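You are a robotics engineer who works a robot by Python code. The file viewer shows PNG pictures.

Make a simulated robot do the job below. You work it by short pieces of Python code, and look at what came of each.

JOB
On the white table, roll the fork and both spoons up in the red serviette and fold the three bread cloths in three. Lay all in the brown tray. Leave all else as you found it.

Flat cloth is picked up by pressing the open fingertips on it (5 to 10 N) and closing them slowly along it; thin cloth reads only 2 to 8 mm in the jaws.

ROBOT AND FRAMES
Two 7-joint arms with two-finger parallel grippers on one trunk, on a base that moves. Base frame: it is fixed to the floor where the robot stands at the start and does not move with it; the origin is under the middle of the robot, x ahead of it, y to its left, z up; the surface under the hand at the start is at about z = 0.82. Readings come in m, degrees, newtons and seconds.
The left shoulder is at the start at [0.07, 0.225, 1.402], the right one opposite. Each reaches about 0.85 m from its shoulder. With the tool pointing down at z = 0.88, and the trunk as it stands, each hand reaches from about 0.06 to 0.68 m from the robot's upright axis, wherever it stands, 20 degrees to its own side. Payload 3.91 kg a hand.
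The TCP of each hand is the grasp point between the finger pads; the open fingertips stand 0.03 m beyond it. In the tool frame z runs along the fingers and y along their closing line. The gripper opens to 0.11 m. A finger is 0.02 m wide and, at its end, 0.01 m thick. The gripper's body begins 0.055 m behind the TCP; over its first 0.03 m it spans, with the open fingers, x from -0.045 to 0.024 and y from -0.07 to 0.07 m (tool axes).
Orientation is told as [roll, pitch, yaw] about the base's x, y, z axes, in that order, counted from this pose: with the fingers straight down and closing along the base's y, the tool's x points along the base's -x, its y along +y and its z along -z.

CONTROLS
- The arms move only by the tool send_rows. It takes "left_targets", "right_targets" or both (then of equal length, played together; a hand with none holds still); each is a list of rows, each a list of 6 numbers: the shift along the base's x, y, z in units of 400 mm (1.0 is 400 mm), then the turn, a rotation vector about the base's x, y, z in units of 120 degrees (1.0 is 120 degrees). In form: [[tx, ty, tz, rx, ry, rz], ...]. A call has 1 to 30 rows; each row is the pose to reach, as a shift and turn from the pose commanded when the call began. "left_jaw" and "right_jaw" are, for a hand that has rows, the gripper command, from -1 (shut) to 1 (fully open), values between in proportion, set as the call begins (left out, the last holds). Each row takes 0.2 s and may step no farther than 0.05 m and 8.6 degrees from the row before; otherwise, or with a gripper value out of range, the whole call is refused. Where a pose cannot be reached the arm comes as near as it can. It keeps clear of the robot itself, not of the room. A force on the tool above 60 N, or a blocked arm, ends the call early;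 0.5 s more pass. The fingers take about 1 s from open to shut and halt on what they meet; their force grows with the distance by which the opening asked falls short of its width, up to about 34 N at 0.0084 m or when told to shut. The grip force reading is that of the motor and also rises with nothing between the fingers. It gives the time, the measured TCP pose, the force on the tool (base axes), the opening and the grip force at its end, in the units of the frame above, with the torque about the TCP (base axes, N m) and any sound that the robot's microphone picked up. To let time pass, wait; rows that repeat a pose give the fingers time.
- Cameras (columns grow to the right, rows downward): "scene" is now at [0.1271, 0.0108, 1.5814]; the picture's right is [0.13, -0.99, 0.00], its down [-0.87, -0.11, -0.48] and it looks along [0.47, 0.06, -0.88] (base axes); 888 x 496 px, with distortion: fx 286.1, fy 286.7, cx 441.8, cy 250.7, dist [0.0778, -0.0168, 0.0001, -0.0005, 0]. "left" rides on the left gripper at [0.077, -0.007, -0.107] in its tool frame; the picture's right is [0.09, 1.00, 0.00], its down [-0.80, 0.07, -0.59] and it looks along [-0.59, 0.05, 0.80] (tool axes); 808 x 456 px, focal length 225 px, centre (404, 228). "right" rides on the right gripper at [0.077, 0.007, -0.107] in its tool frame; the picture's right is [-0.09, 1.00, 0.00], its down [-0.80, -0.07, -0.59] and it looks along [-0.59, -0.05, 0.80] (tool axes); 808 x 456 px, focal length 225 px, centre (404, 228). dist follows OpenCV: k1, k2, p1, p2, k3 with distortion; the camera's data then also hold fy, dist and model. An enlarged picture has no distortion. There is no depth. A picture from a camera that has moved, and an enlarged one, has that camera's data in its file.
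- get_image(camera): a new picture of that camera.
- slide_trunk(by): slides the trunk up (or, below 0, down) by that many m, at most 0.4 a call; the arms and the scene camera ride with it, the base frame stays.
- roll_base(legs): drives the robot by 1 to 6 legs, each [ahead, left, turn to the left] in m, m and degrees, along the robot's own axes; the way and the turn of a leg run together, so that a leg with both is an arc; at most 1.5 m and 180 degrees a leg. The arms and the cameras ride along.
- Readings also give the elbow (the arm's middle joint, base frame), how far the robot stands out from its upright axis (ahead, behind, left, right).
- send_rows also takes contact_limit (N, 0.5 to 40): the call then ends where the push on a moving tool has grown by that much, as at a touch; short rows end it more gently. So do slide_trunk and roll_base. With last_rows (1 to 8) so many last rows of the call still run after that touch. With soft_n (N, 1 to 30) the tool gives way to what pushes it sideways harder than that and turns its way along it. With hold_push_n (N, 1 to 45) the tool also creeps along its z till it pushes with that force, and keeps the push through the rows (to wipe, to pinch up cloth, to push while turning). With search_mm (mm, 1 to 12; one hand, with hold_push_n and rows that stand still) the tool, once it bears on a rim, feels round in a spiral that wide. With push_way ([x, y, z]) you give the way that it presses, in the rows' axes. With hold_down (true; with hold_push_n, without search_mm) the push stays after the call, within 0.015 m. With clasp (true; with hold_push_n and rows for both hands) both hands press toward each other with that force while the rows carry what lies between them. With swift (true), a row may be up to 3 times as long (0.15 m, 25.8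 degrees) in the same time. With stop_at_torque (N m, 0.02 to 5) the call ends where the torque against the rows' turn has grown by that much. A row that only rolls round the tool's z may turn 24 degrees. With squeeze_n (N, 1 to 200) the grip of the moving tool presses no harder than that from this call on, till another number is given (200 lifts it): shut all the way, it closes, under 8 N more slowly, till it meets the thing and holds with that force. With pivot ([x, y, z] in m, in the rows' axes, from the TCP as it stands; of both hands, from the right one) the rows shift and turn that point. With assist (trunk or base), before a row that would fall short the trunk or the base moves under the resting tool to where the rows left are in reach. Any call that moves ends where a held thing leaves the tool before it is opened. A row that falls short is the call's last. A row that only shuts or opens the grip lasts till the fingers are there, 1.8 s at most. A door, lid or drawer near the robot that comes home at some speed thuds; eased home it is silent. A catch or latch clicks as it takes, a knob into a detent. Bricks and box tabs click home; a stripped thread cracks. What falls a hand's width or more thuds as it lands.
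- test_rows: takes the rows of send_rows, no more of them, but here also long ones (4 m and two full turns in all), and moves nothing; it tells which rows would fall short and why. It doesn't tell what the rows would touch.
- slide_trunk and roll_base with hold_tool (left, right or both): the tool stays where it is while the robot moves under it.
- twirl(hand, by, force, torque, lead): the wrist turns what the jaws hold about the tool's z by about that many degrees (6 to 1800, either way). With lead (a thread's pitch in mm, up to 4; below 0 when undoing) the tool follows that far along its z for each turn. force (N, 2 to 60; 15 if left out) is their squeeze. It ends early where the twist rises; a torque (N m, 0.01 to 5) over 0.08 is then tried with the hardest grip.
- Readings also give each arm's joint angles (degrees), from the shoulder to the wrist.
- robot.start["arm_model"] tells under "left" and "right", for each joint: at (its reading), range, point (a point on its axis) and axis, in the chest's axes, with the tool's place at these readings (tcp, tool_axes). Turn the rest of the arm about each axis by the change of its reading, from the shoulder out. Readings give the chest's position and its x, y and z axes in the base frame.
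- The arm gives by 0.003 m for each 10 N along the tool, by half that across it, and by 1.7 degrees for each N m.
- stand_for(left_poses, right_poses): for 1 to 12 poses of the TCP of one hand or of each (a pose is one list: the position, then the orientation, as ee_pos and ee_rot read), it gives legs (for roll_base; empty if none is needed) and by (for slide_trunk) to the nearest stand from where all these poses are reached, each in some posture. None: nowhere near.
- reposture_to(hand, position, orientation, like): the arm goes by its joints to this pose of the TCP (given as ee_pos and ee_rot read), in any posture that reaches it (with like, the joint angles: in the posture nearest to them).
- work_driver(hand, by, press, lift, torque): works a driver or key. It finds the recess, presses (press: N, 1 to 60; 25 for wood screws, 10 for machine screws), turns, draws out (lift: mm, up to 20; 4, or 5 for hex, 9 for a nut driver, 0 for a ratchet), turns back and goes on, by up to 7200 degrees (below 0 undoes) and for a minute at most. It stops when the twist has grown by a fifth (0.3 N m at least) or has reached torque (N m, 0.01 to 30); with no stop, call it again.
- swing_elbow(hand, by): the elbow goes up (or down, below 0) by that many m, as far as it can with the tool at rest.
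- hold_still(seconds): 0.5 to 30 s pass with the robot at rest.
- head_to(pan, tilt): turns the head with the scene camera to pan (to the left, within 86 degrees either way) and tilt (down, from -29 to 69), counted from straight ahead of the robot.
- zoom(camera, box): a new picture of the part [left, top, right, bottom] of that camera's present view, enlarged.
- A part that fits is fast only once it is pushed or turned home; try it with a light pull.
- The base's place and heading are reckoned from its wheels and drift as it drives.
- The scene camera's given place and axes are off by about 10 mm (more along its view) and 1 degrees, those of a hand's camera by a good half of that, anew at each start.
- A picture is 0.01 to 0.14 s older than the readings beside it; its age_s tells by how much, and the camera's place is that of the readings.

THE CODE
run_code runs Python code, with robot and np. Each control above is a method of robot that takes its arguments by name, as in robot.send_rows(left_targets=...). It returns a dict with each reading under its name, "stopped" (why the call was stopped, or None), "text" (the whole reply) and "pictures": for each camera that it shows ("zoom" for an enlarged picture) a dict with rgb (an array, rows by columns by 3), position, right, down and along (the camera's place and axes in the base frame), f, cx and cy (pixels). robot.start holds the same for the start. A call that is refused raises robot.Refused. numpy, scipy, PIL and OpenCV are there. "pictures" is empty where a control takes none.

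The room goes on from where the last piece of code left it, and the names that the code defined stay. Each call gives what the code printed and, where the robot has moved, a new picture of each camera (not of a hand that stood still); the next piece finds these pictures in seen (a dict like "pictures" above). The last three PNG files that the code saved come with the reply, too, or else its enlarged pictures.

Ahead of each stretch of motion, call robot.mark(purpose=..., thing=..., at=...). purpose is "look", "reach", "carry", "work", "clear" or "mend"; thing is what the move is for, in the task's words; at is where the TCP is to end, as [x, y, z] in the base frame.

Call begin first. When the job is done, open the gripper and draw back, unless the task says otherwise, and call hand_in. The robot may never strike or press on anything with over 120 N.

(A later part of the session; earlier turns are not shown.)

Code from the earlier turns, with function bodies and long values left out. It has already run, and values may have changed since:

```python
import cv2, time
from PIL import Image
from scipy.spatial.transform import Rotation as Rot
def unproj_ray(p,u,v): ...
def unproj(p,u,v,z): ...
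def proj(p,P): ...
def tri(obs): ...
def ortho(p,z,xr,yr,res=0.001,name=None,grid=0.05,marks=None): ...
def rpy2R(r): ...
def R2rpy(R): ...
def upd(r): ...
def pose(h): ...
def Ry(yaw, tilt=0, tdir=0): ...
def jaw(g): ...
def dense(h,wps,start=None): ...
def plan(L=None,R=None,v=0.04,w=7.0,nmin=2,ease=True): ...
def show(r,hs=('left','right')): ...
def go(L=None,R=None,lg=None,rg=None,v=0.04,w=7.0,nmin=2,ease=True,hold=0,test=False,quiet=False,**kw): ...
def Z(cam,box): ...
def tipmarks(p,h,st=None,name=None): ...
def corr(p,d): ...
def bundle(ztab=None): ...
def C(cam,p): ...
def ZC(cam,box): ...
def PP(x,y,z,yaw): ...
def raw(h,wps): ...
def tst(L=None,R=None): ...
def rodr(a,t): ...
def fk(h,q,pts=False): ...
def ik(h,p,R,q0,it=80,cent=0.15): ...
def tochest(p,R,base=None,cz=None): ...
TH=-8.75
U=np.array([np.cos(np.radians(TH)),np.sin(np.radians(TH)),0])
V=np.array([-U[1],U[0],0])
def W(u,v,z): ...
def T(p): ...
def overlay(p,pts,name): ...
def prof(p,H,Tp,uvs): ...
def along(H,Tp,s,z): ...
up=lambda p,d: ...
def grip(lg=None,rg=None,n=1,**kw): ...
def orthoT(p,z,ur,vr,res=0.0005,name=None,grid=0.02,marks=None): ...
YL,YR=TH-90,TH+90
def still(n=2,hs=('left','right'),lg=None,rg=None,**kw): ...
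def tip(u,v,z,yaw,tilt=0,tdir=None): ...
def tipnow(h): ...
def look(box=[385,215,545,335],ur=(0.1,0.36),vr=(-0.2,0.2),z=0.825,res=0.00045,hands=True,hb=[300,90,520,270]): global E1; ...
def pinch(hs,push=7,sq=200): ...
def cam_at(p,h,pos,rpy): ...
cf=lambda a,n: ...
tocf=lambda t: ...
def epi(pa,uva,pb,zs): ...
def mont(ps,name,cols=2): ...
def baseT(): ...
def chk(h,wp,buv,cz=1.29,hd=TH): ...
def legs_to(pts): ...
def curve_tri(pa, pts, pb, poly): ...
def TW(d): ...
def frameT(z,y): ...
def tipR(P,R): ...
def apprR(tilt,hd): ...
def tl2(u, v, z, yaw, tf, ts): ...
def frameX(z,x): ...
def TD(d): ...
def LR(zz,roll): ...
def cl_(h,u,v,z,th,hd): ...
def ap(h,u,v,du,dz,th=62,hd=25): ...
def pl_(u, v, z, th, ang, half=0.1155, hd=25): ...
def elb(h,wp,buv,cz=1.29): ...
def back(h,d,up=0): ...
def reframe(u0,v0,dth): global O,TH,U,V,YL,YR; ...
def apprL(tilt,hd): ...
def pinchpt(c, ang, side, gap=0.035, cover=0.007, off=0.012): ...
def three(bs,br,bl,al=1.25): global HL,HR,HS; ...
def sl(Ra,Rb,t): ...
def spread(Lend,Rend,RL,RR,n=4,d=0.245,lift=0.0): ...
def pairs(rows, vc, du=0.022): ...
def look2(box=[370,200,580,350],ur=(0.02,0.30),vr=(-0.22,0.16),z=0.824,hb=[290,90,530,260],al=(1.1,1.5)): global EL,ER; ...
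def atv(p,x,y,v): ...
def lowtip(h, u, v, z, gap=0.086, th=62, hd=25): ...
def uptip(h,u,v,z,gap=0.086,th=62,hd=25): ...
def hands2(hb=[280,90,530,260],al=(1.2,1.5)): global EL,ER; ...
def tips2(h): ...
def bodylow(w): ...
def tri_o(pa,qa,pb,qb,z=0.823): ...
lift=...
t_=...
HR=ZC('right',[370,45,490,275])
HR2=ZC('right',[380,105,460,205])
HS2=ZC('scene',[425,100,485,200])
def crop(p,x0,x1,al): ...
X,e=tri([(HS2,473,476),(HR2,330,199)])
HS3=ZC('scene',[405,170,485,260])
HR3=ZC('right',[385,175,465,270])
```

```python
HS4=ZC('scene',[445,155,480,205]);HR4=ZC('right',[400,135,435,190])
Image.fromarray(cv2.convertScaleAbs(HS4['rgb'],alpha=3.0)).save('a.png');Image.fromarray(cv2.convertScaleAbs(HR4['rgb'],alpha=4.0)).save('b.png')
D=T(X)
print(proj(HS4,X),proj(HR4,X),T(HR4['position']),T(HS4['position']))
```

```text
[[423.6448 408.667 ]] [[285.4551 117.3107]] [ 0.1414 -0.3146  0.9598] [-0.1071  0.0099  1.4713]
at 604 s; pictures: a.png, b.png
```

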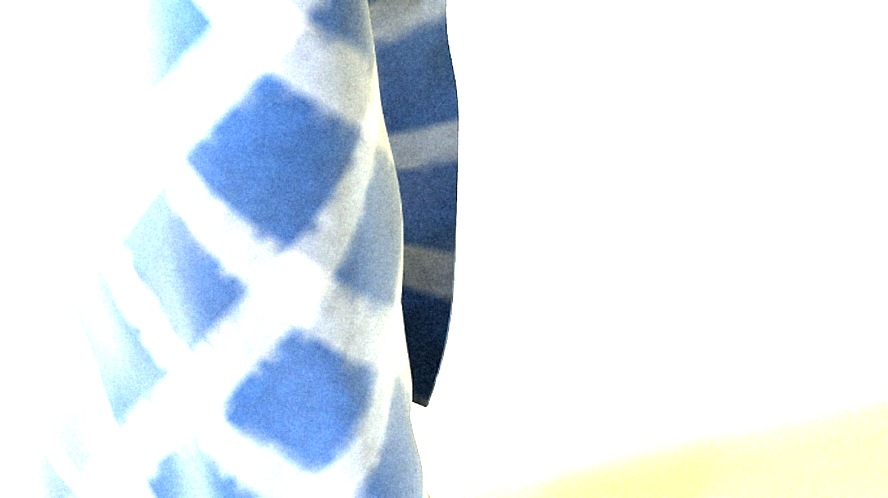

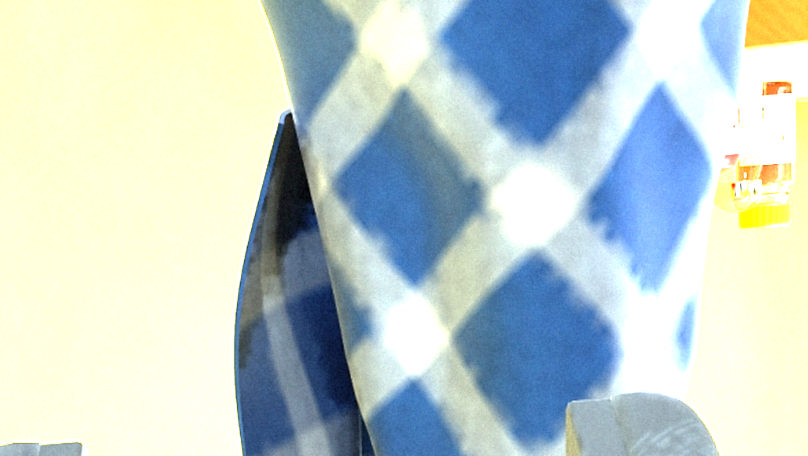

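```python
Lw=[tip(0.335,0.06,1.205,YL-105,70,TH-15),tip(0.35,0.06,1.205,YL-105,92,TH-15)]
t_=go(Lw,None,v=0.035,w=8.2,test=True)
if 'every row' in t_['text']:
    robot.mark(purpose='work',thing='blue bread cloth',at=Lw[-1][0].tolist())
    go(Lw,None,v=0.035,w=8.2)
    time.sleep(1.2)
    HS=ZC('scene',[380,85,510,255]);HR=ZC('right',[330,45,490,275])
    Image.fromarray(cv2.convertScaleAbs(HS['rgb'],alpha=1.6)).save('a.png');Image.fromarray(cv2.convertScaleAbs(HR['rgb'],alpha=2.4)).save('b.png')
```

```text
7 rows: every row is in reach
t=606.0 stopped=None
  left [0.6218, 0.1987, 1.2039] [-172.1, 88.5, -14.3] F[0.6, -0.3, -0.6] gap 0.0019 grip 32.5 q[114, 36, -146, 126, 61, -62, -108]
  >> left joints allow a turn about the tool's z of: [60.0, -360.0] (8s real)
at 609 s; pictures: scene, left, a.png, b.png
```

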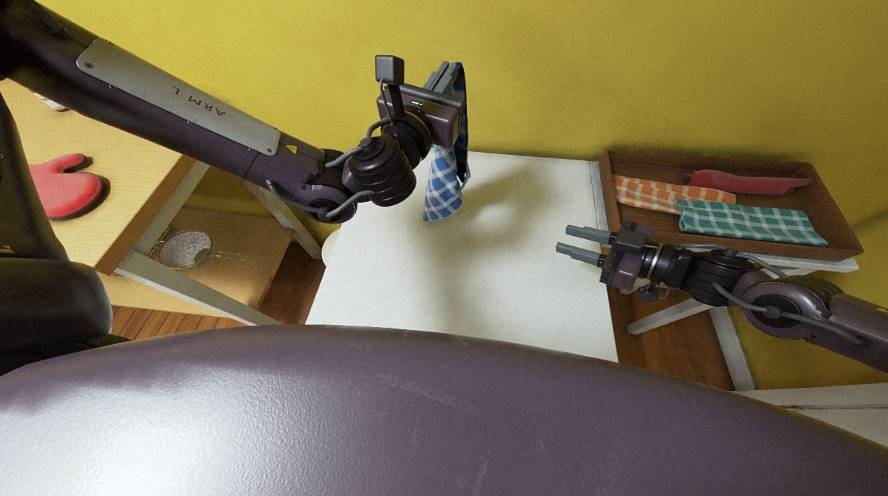

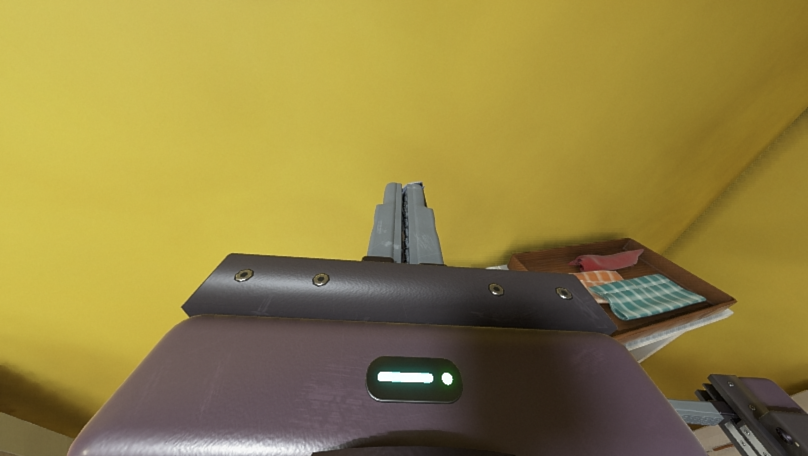

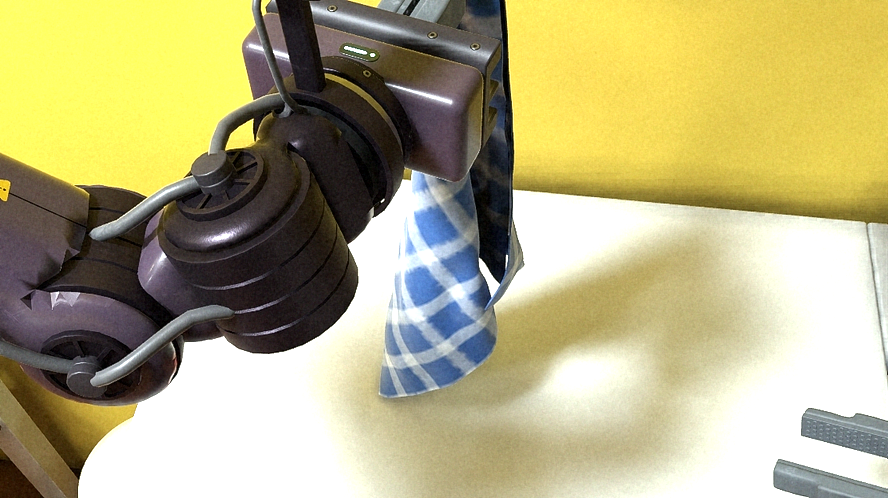

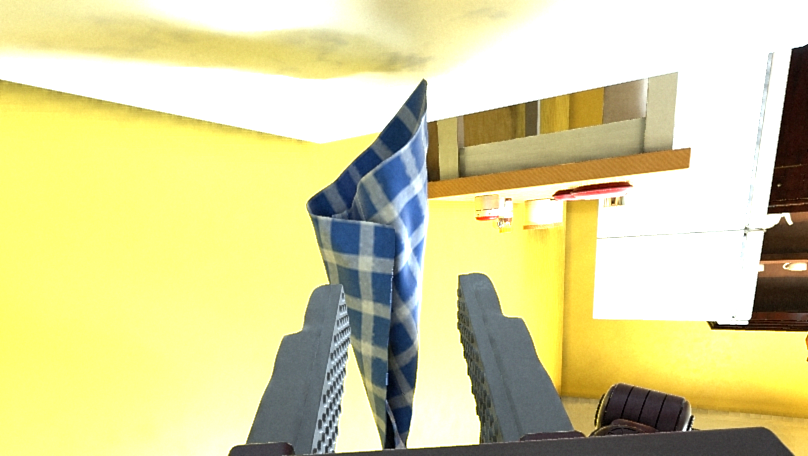

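```python
HS2=ZC('scene',[435,150,490,215]);HR2=ZC('right',[365,115,445,215])
Image.fromarray(cv2.convertScaleAbs(HS2['rgb'],alpha=1.7)).save('a.png');Image.fromarray(cv2.convertScaleAbs(HR2['rgb'],alpha=2.6)).save('b.png')
HR3=ZC('right',[370,190,450,270]);Image.fromarray(cv2.convertScaleAbs(HR3['rgb'],alpha=3.0)).save('c.png')
X,e=tri([(HS,487,310),(HR,394,226)]);print(T(X),e)
```

```text
[0.3199 0.0296 0.9576] [array([-0. ,  0.1]), array([-0.1,  0.1])]
at 610 s; pictures: a.png, b.png, c.png
```

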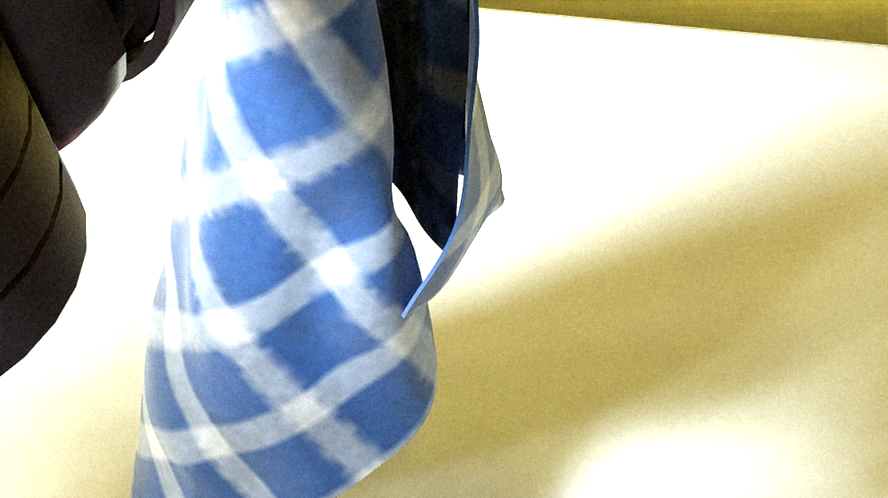

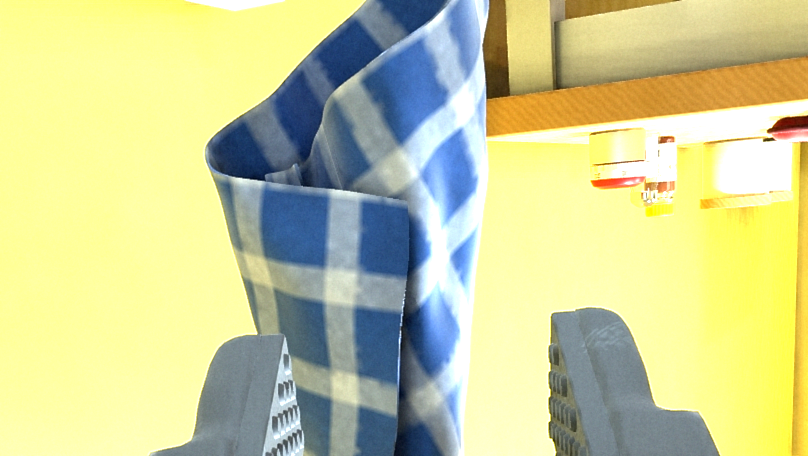

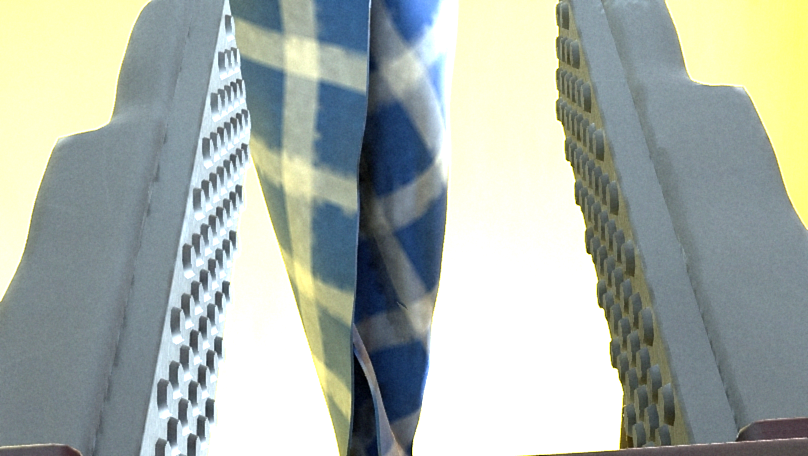

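```python
poly=[(408,201),(408,240),(405,295),(401,360),(397,456),(393,540),(388,640)]
H2=curve_tri(HS2,[(404,316),(425,283),(443,255),(459,215),(466,150),(470,80),(473,5)],HR2,poly)
print('bottom hem');polyb=[(408,201),(345,191),(280,184),(225,177),(208,163),(207,148)]
HB=curve_tri(HS2,[(430,298),(460,262),(485,222),(503,203)],HR2,polyb)
print('dark inner corner');epi(HS2,(441,248),HR2,(0.93,0.94,0.95,0.96,0.97))
print('cone silhouette rays at heights')
for uv in ((380,40),(393,182),(405,235),(420,280),(433,330)): print(uv,[T(unproj(HS2,*uv,z)).round(3).tolist() for z in (0.96,1.0,1.04)])
print('cone near silhouette in right cam');
for uv in ((487,150),(478,260),(465,380),(462,450)):
    o,d=unproj_ray(HR2,*uv);o=T(o);d=np.array([d@U,d@V,d[2]]);print(uv,(o+d*(0.06-o[1])/d[1]).round(3))
```

```text
(404, 316) [408. 202.] [0.3206 0.0344 0.9581] 0.2
(425, 283) [407. 250.] [0.3194 0.0289 0.9748] 0.5
(443, 255) [405. 288.] [0.319  0.0244 0.988 ] 0.6
(459, 215) [403. 333.] [0.3197 0.021  1.0039] 0.8
(466, 150) [400. 392.] [0.3228 0.0208 1.0257] 0.9
(470, 80) [397. 446.] [0.3263 0.0217 1.047 ] 1.2
(473, 5) [395. 499.] [0.3299 0.0227 1.0687] 1.4
bottom hem
(430, 298) [374. 196.] [0.3308 0.0276 0.955 ] 0.8
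(460, 262) [318. 188.] [0.3496 0.0202 0.9507] 0.3
(485, 222) [262. 182.] [0.3699 0.0141 0.9467] 0.2
(503, 203) [207. 152.] [0.3894 0.0093 0.9347] 0.3
dark inner corner
   z 0.93 [0.373 0.027] [271. 135.]
   z 0.94 [0.364 0.027] [293. 161.]
   z 0.95 [0.355 0.026] [315. 187.]
   z 0.96 [0.346 0.026] [337. 213.]
   z 0.97 [0.337 0.026] [360. 240.]
cone silhouette rays at heights
(380, 40) [[0.429, 0.054, 0.96], [0.387, 0.05, 1.0], [0.345, 0.047, 1.04]]
(393, 182) [[0.37, 0.043, 0.96], [0.333, 0.041, 1.0], [0.296, 0.038, 1.04]]
(405, 235) [[0.35, 0.037, 0.96], [0.314, 0.035, 1.0], [0.278, 0.033, 1.04]]
(420, 280) [[0.333, 0.031, 0.96], [0.299, 0.029, 1.0], [0.264, 0.028, 1.04]]
(433, 330) [[0.315, 0.025, 0.96], [0.282, 0.024, 1.0], [0.249, 0.023, 1.04]]
cone near silhouette in right cam
(487, 150) [0.299 0.06  0.942]
(478, 260) [0.305 0.06  0.982]
(465, 380) [0.314 0.06  1.028]
(462, 450) [0.317 0.06  1.057]
at 610 s; pictures: none, as the robot has not moved
```

```python
for hd_ in (5,-5):
    RD=apprR(77,hd_);zd=np.array([RD[:,2]@U,RD[:,2]@V,RD[2,2]])
    I=np.array([0.342,0.0155,1.02]);G=np.array([0.3395,0.008,0.968])
    Rw=[tipR((0.225,-0.10,1.0),apprR(74,36)),tipR(I-0.06*zd,RD)]
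    print(hd_);t_=tst(None,Rw+[tipR(I,RD),tipR(G,RD)])
    b,h_=baseT();print(chk('right',tipR(I,RD),b,1.295,h_))
```

```text
5
every row is in reach
r e=0.000 a=0.0 margin 24(j5) q=[18, 13, -67, 103, 60, -37, 4]
-5
every row is in reach
r e=0.000 a=0.0 margin 19(j2) q=[7, -4, -55, 97, 64, -23, -12]
at 610 s; pictures: scene
```

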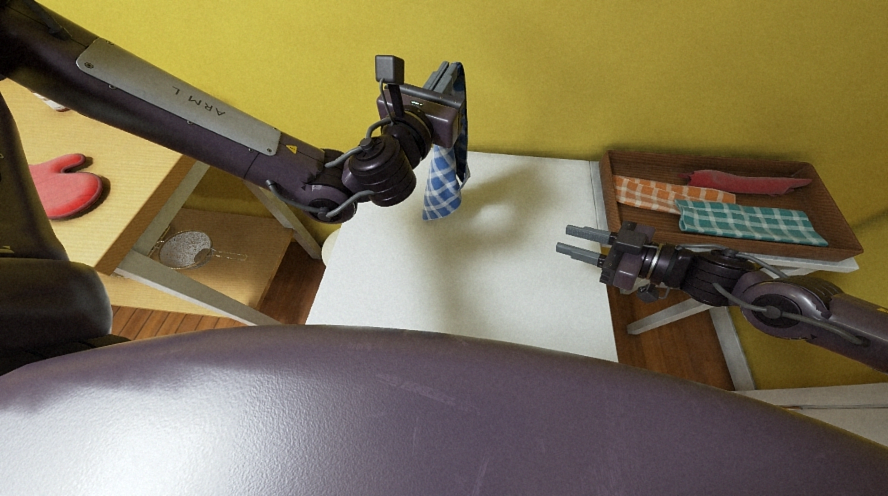

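```python
RD=apprR(77,0);zd=np.array([RD[:,2]@U,RD[:,2]@V,RD[2,2]])
Rw=[tipR((0.235,-0.085,1.005),apprR(74,32)),tipR(I-0.05*zd,RD)]
t_=go(None,Rw,v=0.035,w=8,test=True)
if 'every row' in t_['text']:
    robot.mark(purpose='reach',thing='blue bread cloth',at=tipR(G,RD)[0].tolist())
    r=go(None,Rw,rg=0.024,v=0.035,w=8)
    print(T(r['right_elbow']),tipnow('right'))
    HR5=ZC('right',[280,10,530,250]);Image.fromarray(cv2.convertScaleAbs(HR5['rgb'],alpha=1.5)).save('b.png')
    HS5=ZC('scene',[425,140,505,225]);Image.fromarray(cv2.convertScaleAbs(HS5['rgb'],alpha=1.7)).save('a.png')
    print(proj(HR5,np.array([W(*x) for x in H2])).round(0))
```

```text
10 rows: every row is in reach
t=612.1 stopped=None
  right [0.5591, 0.1549, 1.0386] [1.1, -76.6, -7.9] F[2.5, -2.9, 0.2] gap 0.0243 grip 0.1 q[23, 10, -79, 106, 84, -39, -7]
  >> right joints allow a turn about the tool's z of: [190.0, -160.0] (8s real)
[-0.0353 -0.2605  1.022 ] [0.2936 0.0168 1.0316]
[[445. 126.]
 [432. 183.]
 [422. 224.]
 [416. 270.]
 [419. 325.]
 [425. 372.]
 [430. 414.]]
at 613 s; pictures: scene, right, b.png, a.png
```

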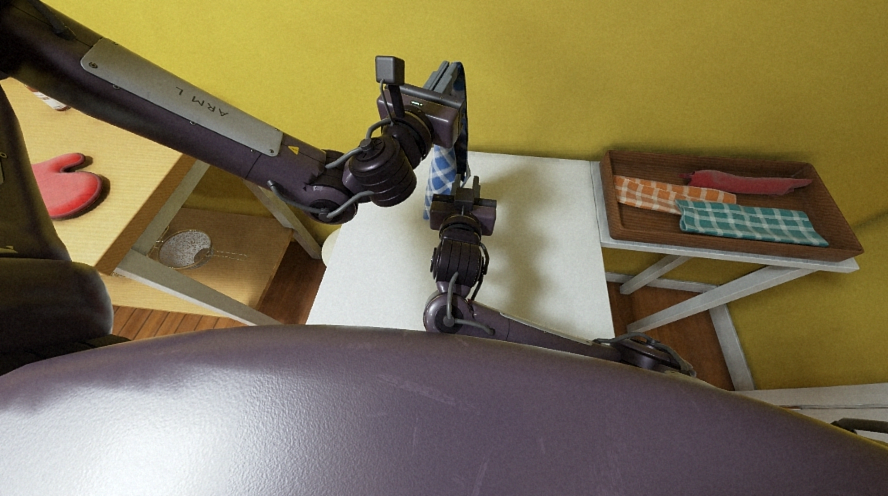

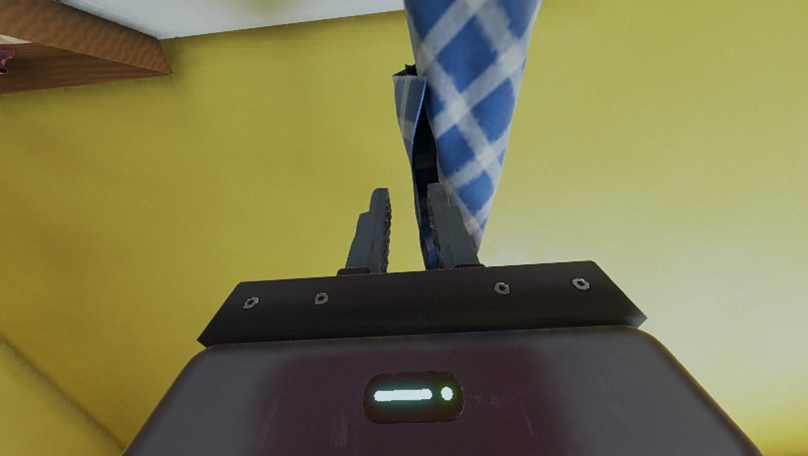

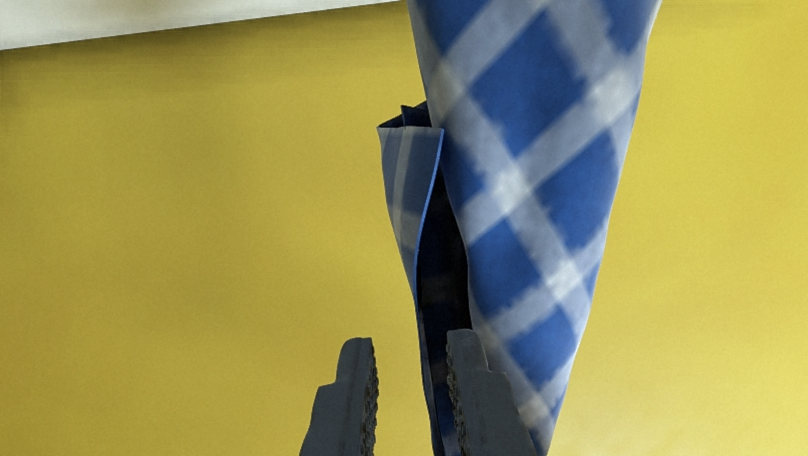

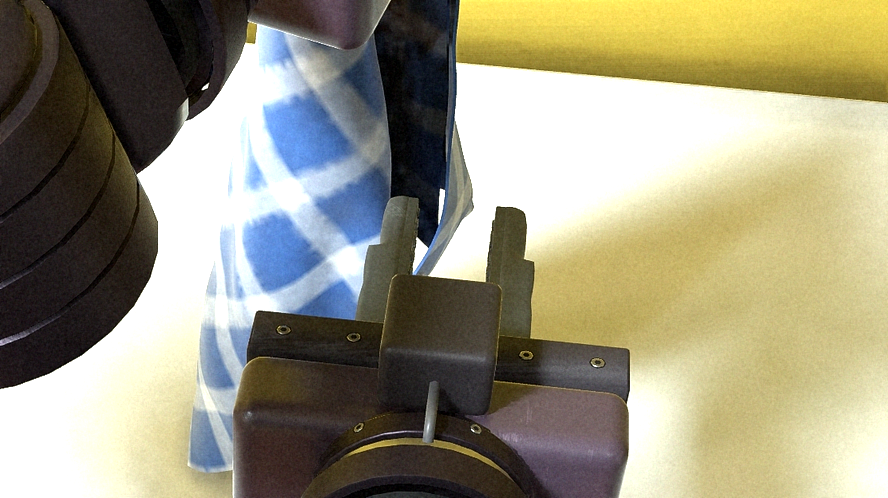

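```python
I=np.array([0.342,0.0150,1.014]);G=np.array([0.3405,0.008,0.9685])
Rw=[tipR(I-0.012*zd,RD),tipR(I+[0,-0.001,-0.004],RD),tipR((0.3415,0.010,0.99),RD),tipR(G,RD)]
t_=go(None,Rw,v=0.012,test=True)
if 'every row' in t_['text']:
    r=go(None,Rw,v=0.012)
    print(tipnow('right'))
    HR5=ZC('right',[310,100,510,250]);Image.fromarray(cv2.convertScaleAbs(HR5['rgb'],alpha=1.8)).save('b.png')
    HS5=ZC('scene',[425,140,505,225]);Image.fromarray(cv2.convertScaleAbs(HS5['rgb'],alpha=1.7)).save('a.png')
```

```text
9 rows: every row is in reach
t=616.3 stopped=None
  right [0.6042, 0.1393, 0.9752] [-1.4, -77.3, -5.5] F[4.5, -2.8, 1.8] gap 0.0243 grip 0.0 q[18, 11, -70, 94, 66, -32, 8]
  >> right joints allow a turn about the tool's z of: [150.0, -200.0] (9s real)
[0.3403 0.0067 0.9686]
at 616 s; pictures: scene, right, b.png, a.png
```

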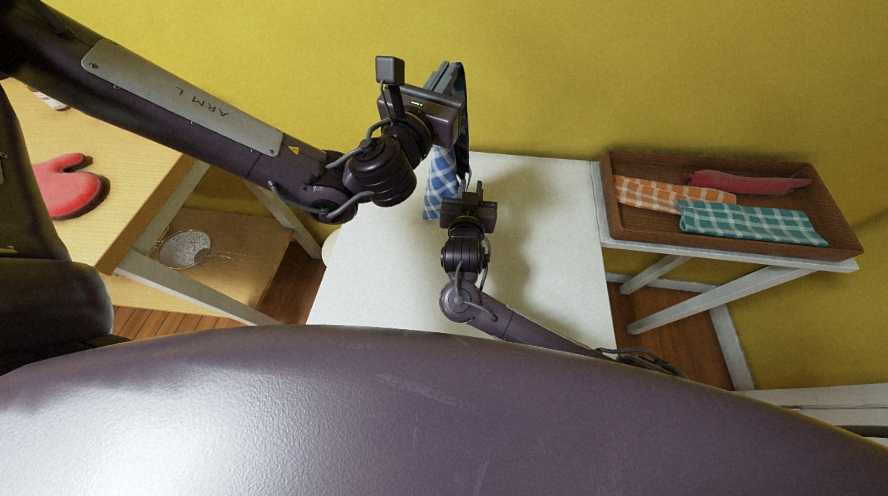

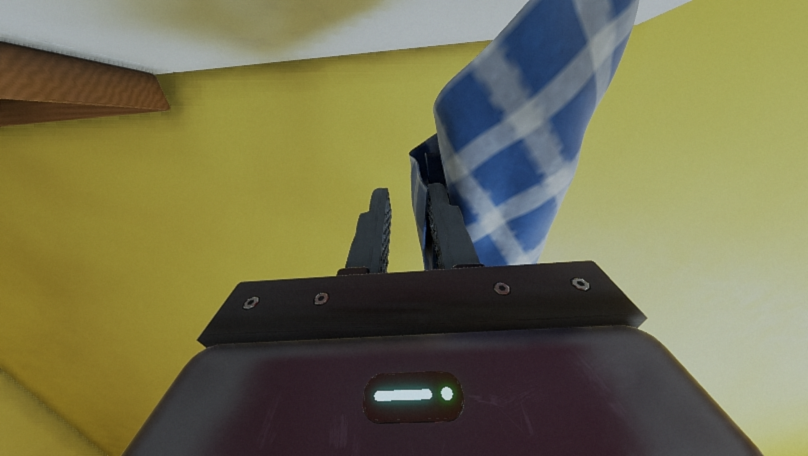

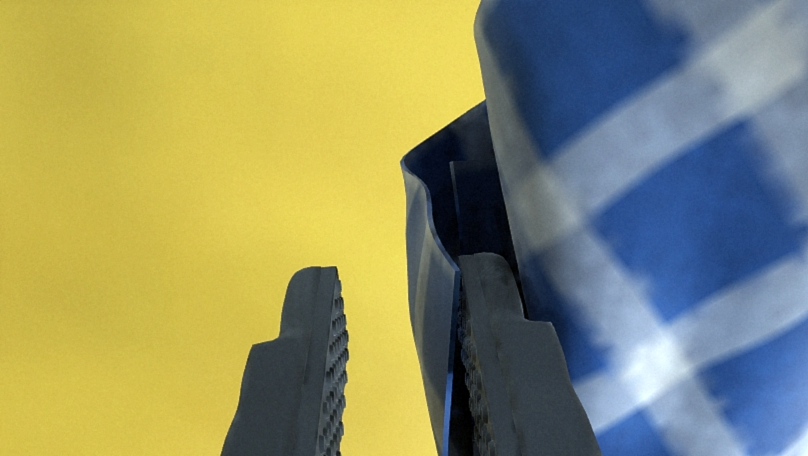

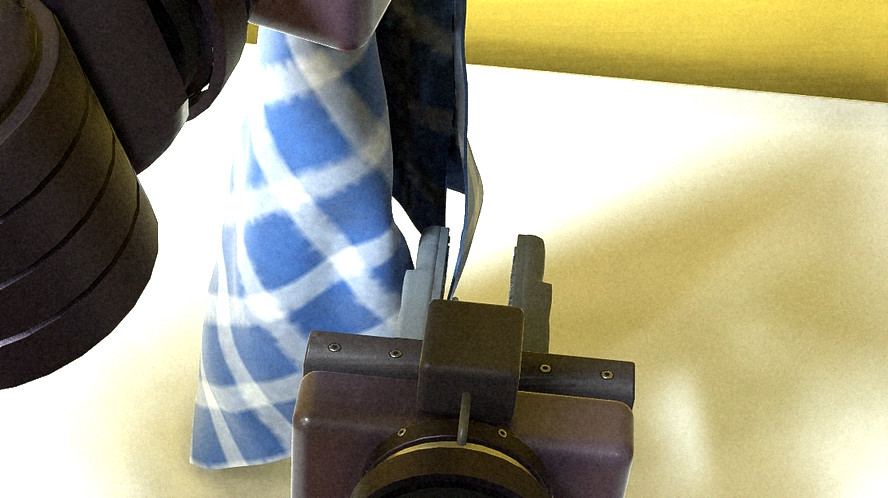

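```python
X,e=tri([(HS5,452,298),(HR5,459,270)]);print(T(X),e)
p,R=pose('right');print('corner in tool frame from the tips',R.T@(X-(p+0.03*R[:,2])))
grip(None,0,squeeze_n=200)
HR5=ZC('right',[310,100,510,250]);Image.fromarray(cv2.convertScaleAbs(HR5['rgb'],alpha=1.8)).save('b.png')
print(np.linalg.norm(tipnow('left')-tipnow('right')))
def sideL(tilt,hd=-90,roll=0):
    R=Ry(TH+hd+180,tilt,TH+hd);return R@Rot.from_euler('z',roll,degrees=True).as_matrix()
print(np.round(sideL(92,-15)-pose('left')[1],2))
for u_,hd_ in ((0.07,-80),(0.09,-70)):
    La,Ra=spread((u_,0.112,1.128),(u_,-0.118,1.118),sideL(85,hd_),Ry(YR,-10,TH),d=0.232,lift=0.01)
    t_=go(La,Ra,v=0.035,w=8,test=True)
```

```text
[0.3237 0.0171 0.9579] [array([-3.5, -0.1]), array([-7.1,  0.7])]
corner in tool frame from the tips [ 0.0141  0.0105 -0.0138]
t=617.4 stopped=None
  right [0.6044, 0.1398, 0.9754] [-1.5, -77.2, -5.4] F[4.7, -2.6, 1.0] gap 0.0019 grip 33.5 q[18, 11, -70, 94, 66, -32, 8]
0.2423324107200449
[[-0.  0.  0.]
 [ 0. -0.  0.]
 [-0.  0.  0.]]
16 rows: every row is in reach
16 rows: every row is in reach
at 617 s; pictures: scene, right, b.png
```

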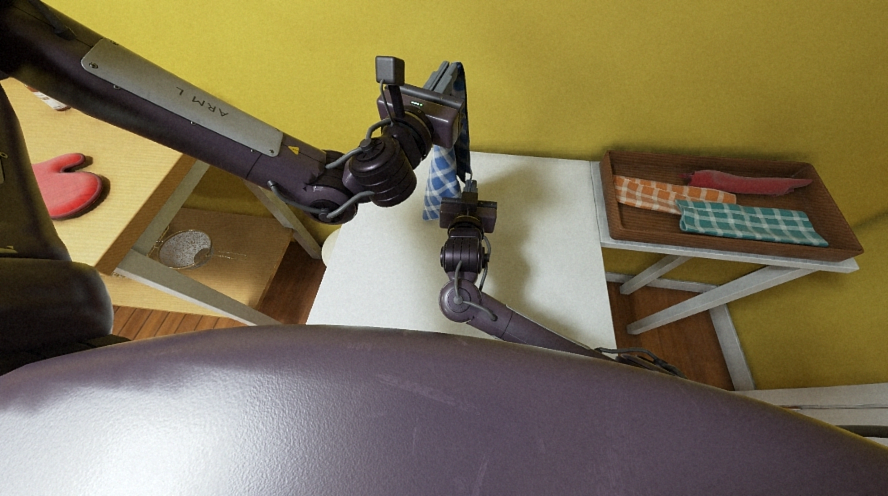

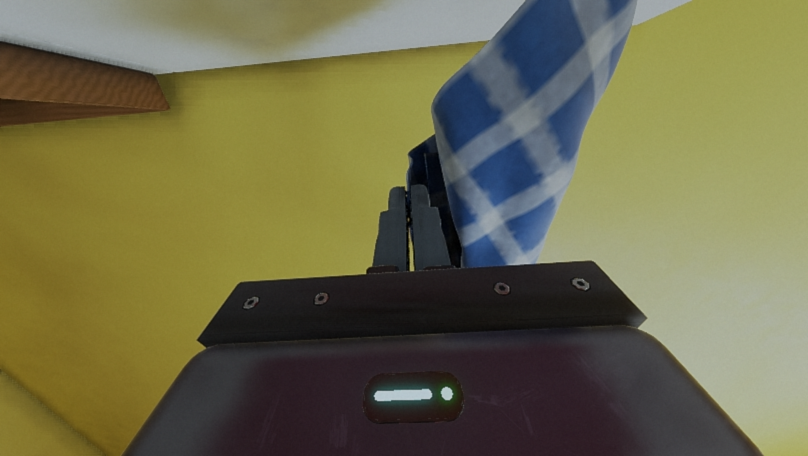

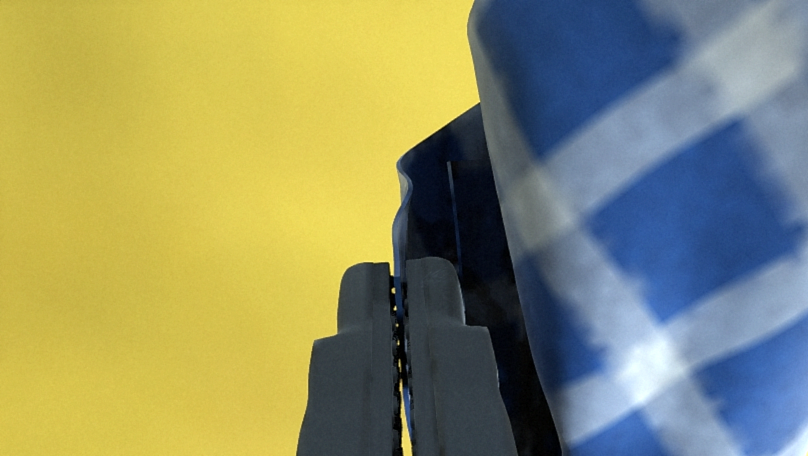

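```python
La,Ra=spread((0.07,0.112,1.125),(0.07,-0.126,1.122),sideL(85,-80),Ry(YR,-10,TH),d=0.236,lift=0.025)
t_=go(La,Ra,v=0.035,w=8,test=True)
if 'every row' in t_['text']:
    robot.mark(purpose='work',thing='blue bread cloth',at=La[-1][0].tolist())
    r=go(La,Ra,v=0.035,w=8)
    print(tipnow('left'),tipnow('right'),T(r['left_elbow']))
    time.sleep(0.8)
    three([300,190,620,380],[230,0,580,270],[230,60,580,300],al=1.3)
```

```text
16 rows: every row is in reach
t=626.4 stopped=None
  left [0.3748, 0.3009, 1.1272] [0.5, 85.0, 93.5] F[1.2, 0.7, 0.6] gap 0.0019 grip 33.2 q[-33, 35, 33, 140, -72, 35, -143]
  right [0.3534, 0.0359, 1.151] [9.7, 0.0, 83.0] F[-0.4, 0.6, 0.3] gap 0.0019 grip 34.2 q[123, 42, -97, 133, -84, 38, 92]
  >> left joints allow a turn about the tool's z of: [30.0, -310.0] | right joints allow a turn about the tool's z of: [80.0, -270.0] (40s real)
[0.069  0.1099 1.1246] [ 0.0696 -0.1263  1.1214] [-0.2735  0.4036  1.084 ]
at 629 s; pictures: scene, right, left, a.png, b.png, c.png
```

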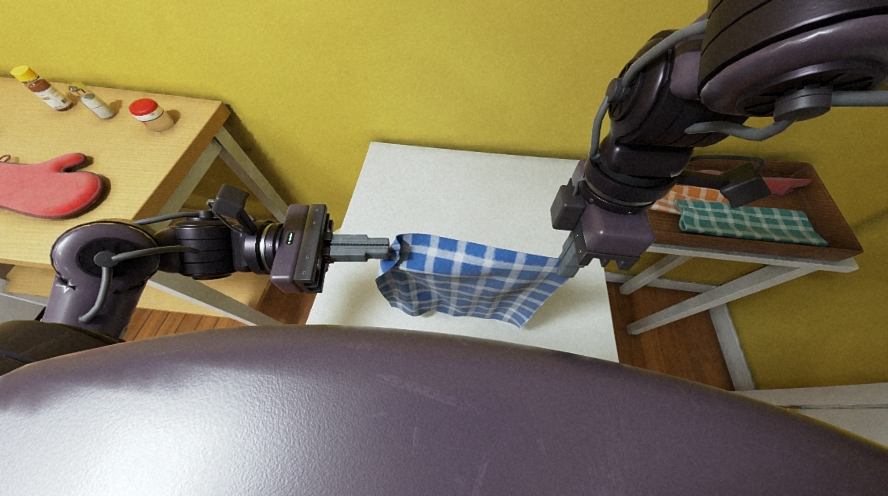

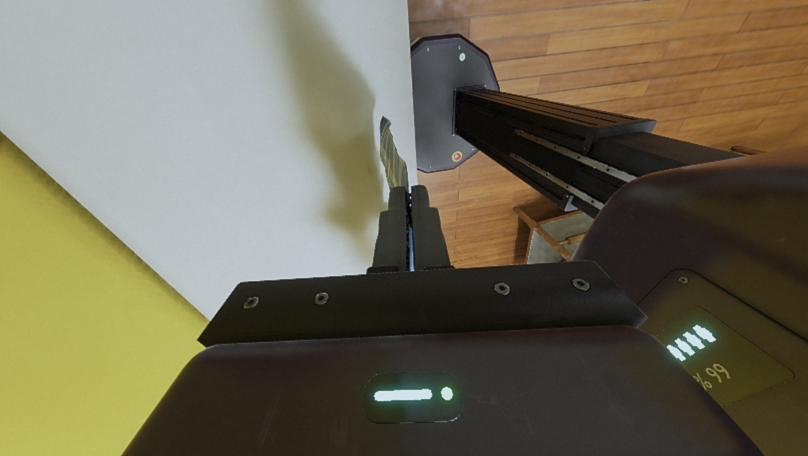

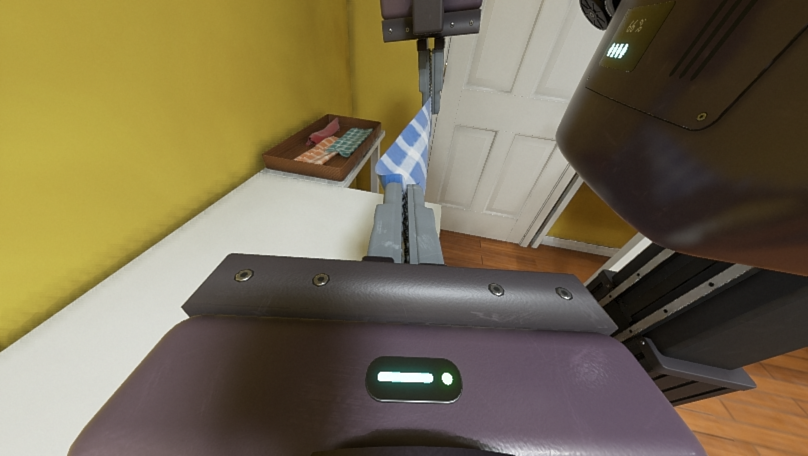

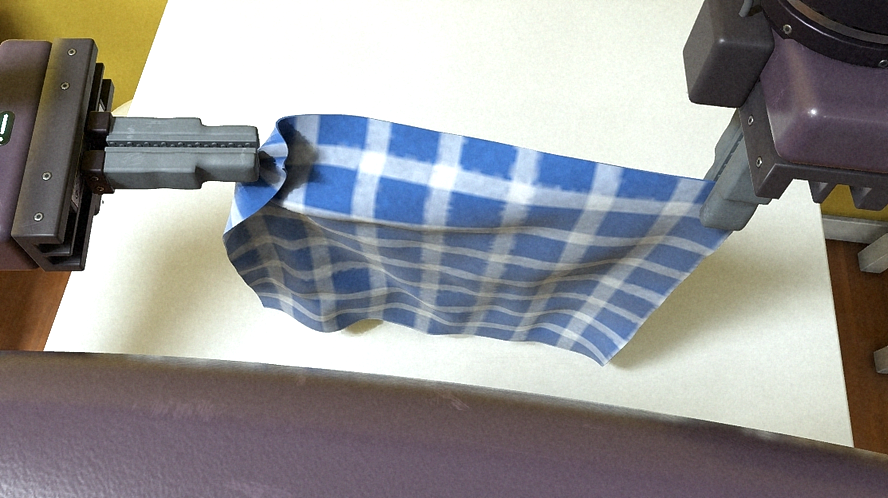

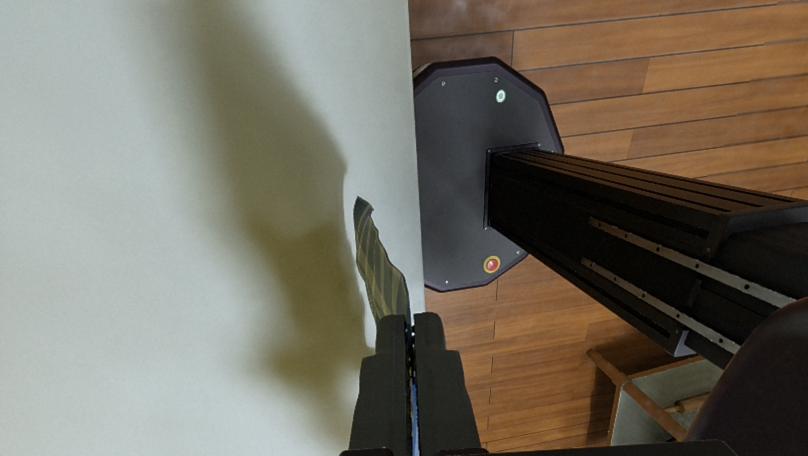

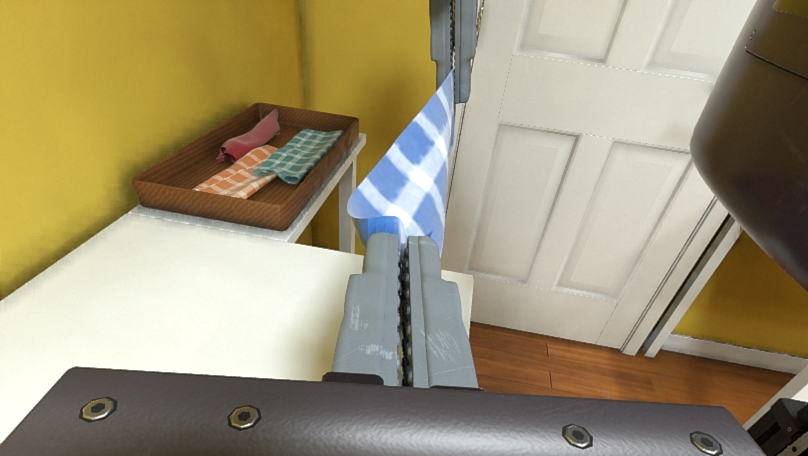

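```python
rows=[(0.095,1.10,0.121,-9,83),(0.138,1.055,0.125,-7,78),(0.218,0.975,0.127,-4,70),(0.288,0.907,0.127,-2,62),(0.333,0.872,0.127,0,56)]
vc=-0.002
La=[tipR((u,vc+hw_,z+0.002),sideL(tl,-80-2*i)) for i,(u,z,hw_,t,tl) in enumerate(rows)]
Ra=[tip(u,vc-hw_,z,YR,t,TH) for u,z,hw_,t,tl in rows]
t_=go(La,Ra,v=0.03,w=8,test=True)
print('camera inward');t2=tst(La+[tip(0.345,0.14,0.87,YR),tip(0.345,0.13,0.823,YR),tip(0.24,0.13,0.88,YR),tip(0.09,0.13,0.823,YR),tip(0.03,0.11,0.823,YR)],None)
print('camera outward');t2=tst(La+[tipR((0.345,0.15,0.89),Ry(YR+60,30,TH-88)),tip(0.345,0.14,0.88,YR+120,10,TH-88),tip(0.345,0.13,0.823,YL),tip(0.24,0.13,0.88,YL),tip(0.09,0.13,0.823,YL),tip(0.03,0.11,0.823,YL)],None)
```

```text
14 rows: every row is in reach
camera inward
every row is in reach
camera outward
every row is in reach
at 629 s; pictures: scene
```

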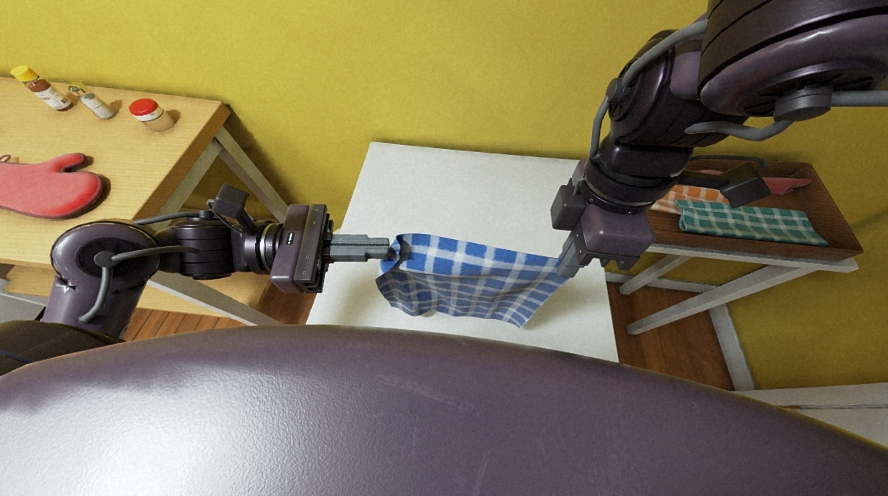

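```python
robot.mark(purpose='work',thing='blue bread cloth',at=La[-1][0].tolist())
r=go(La,Ra,v=0.03,w=8)
print(tipnow('left'),tipnow('right'),T(r['left_elbow']))
look2([370,180,580,350],(0.03,0.42),(-0.19,0.19),z=0.822,hb=[250,60,570,270],al=(1.2,1.4))
```

```text
t=631.8 stopped=None
  left [0.6427, 0.2768, 0.8916] [-0.3, 56.7, 84.5] F[-0.3, -7.2, 1.4] gap 0.0019 grip 33.2 q[53, 38, -67, 57, -61, 33, -168]
  right [0.6107, 0.0055, 0.9009] [0.2, -0.8, 83.1] F[1.9, 9.6, -0.3] gap 0.0019 grip 33.8 q[95, 16, -126, 72, -58, 15, 58]
  >> left joints allow a turn about the tool's z of: [70.0, -360.0] | right joints allow a turn about the tool's z of: [130.0, -240.0] (15s real)
[0.3334 0.1228 0.8751] [ 0.3336 -0.1249  0.8709] [0.0469 0.3963 1.153 ]
at 632 s; pictures: scene, right, left, o1.png, a.png, b.png
```

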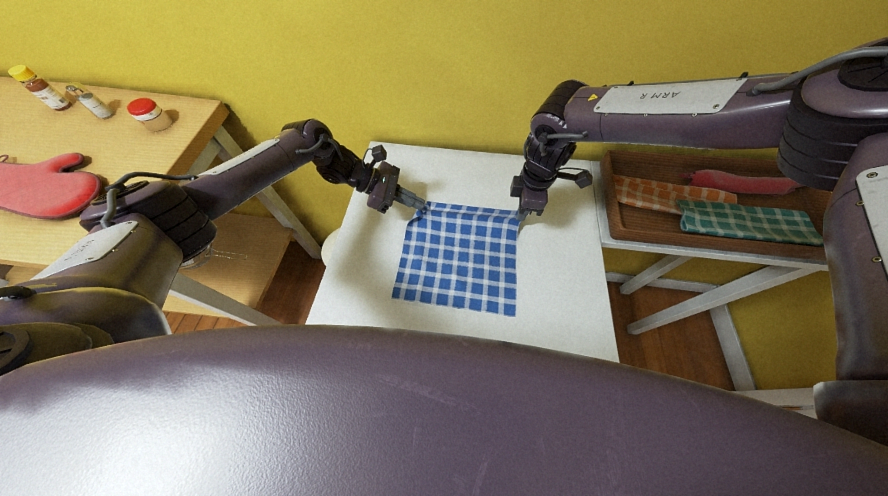

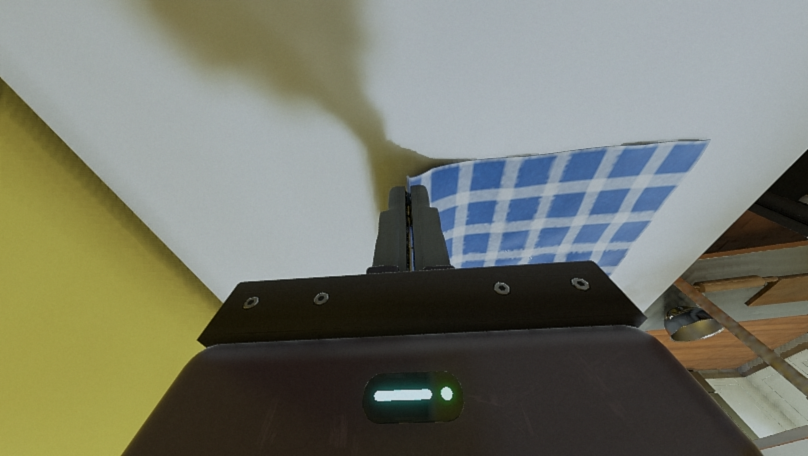

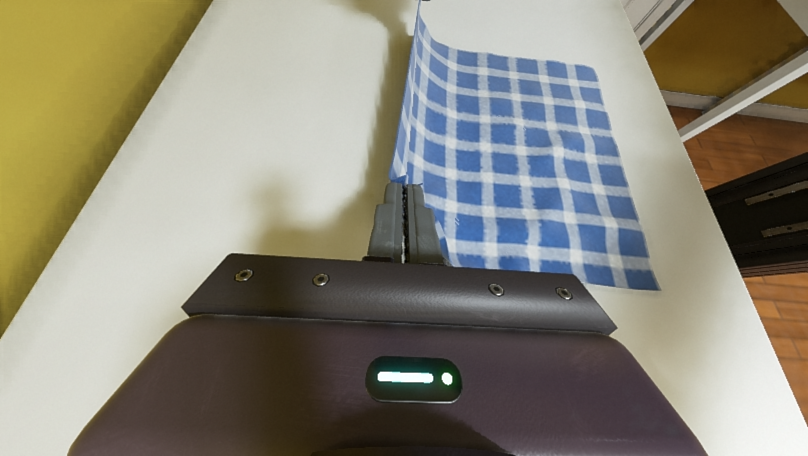

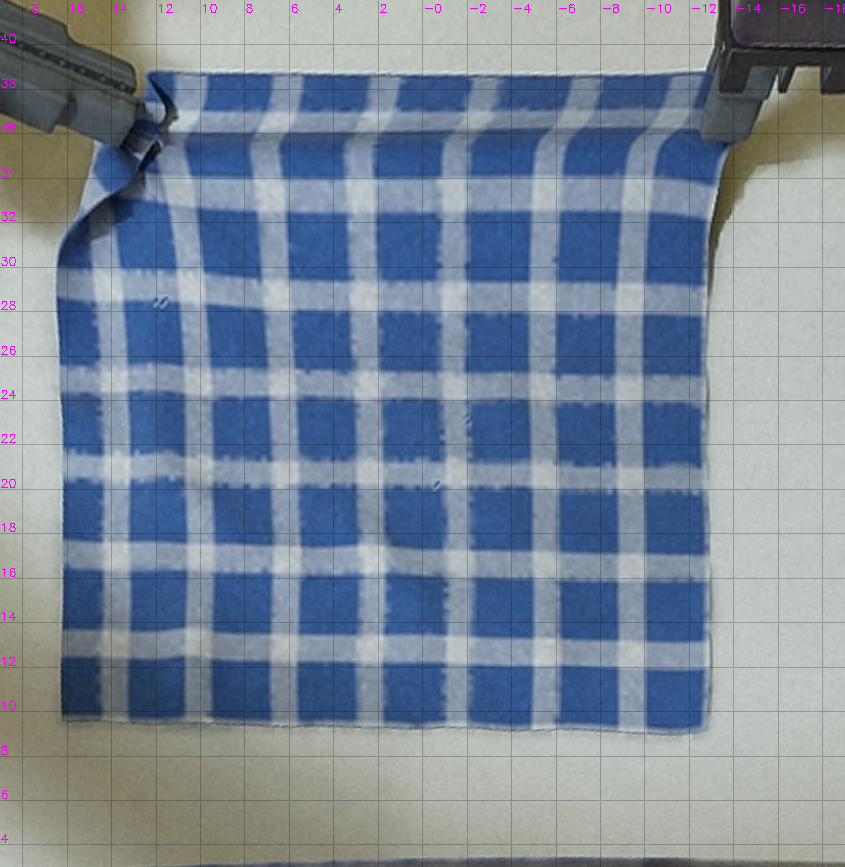

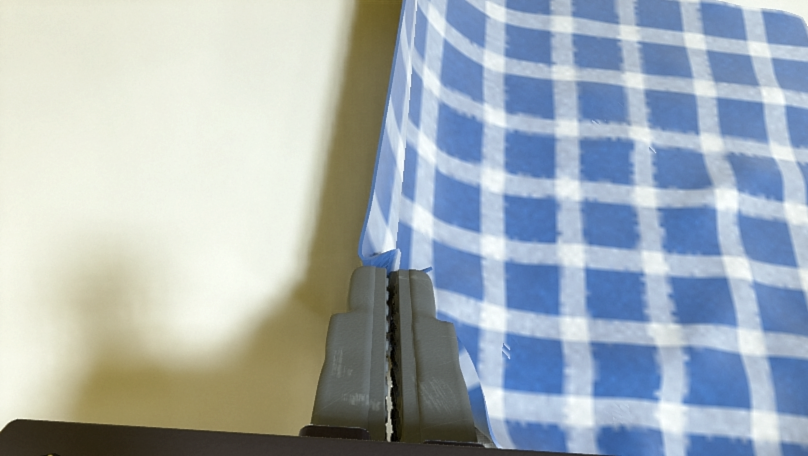

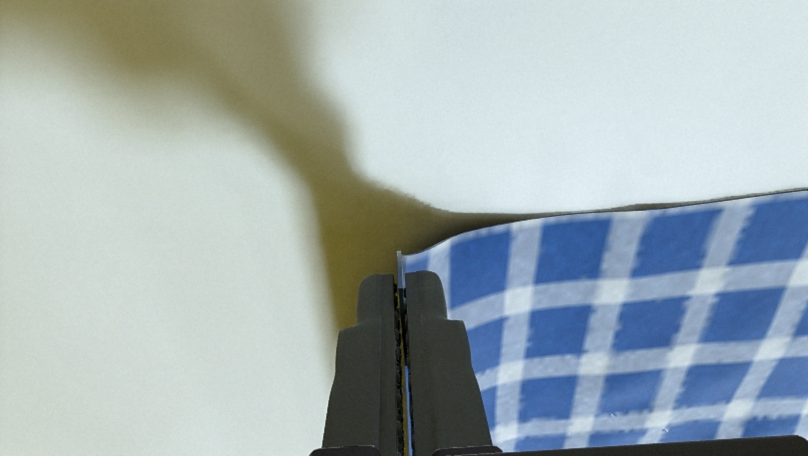

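```python
robot.mark(purpose='clear',thing='blue bread cloth',at=back('left',0.05)[0].tolist())
grip(0.035,None)
go([tipR((0.335,0.165,0.90),sideL(50,-88))],[tip(0.360,-0.1225,0.846,YR)],v=0.02)
print(tipnow('left'),tipnow('right'))
look2([370,180,580,350],(0.03,0.42),(-0.19,0.19),z=0.822,hb=[250,60,570,270],al=(1.2,1.4))
```

```text
t=633.6 stopped=None
  left [0.6427, 0.276, 0.8917] [0.0, 56.1, 85.1] F[1.3, 0.0, -1.7] gap 0.035 grip 0.0 q[53, 39, -66, 58, -61, 32, -167]
t=635.5 stopped=None
  left [0.6488, 0.3188, 0.9184] [0.2, 50.0, 84.9] F[1.4, 2.6, 0.5] gap 0.035 grip 0.0 q[59, 45, -71, 63, -64, 31, -164]
  right [0.6366, 0.0045, 0.8765] [-0.1, -0.2, 83.2] F[0.6, 0.3, 0.6] gap 0.0019 grip 34.1 q[89, 11, -125, 59, -58, 16, 53]
  >> left joints allow a turn about the tool's z of: [60.0, -350.0] | right joints allow a turn about the tool's z of: [140.0, -240.0] (6s real)
[0.3343 0.1673 0.8991] [ 0.3596 -0.1231  0.8465]
at 636 s; pictures: scene, right, left, o1.png, a.png, b.png
```

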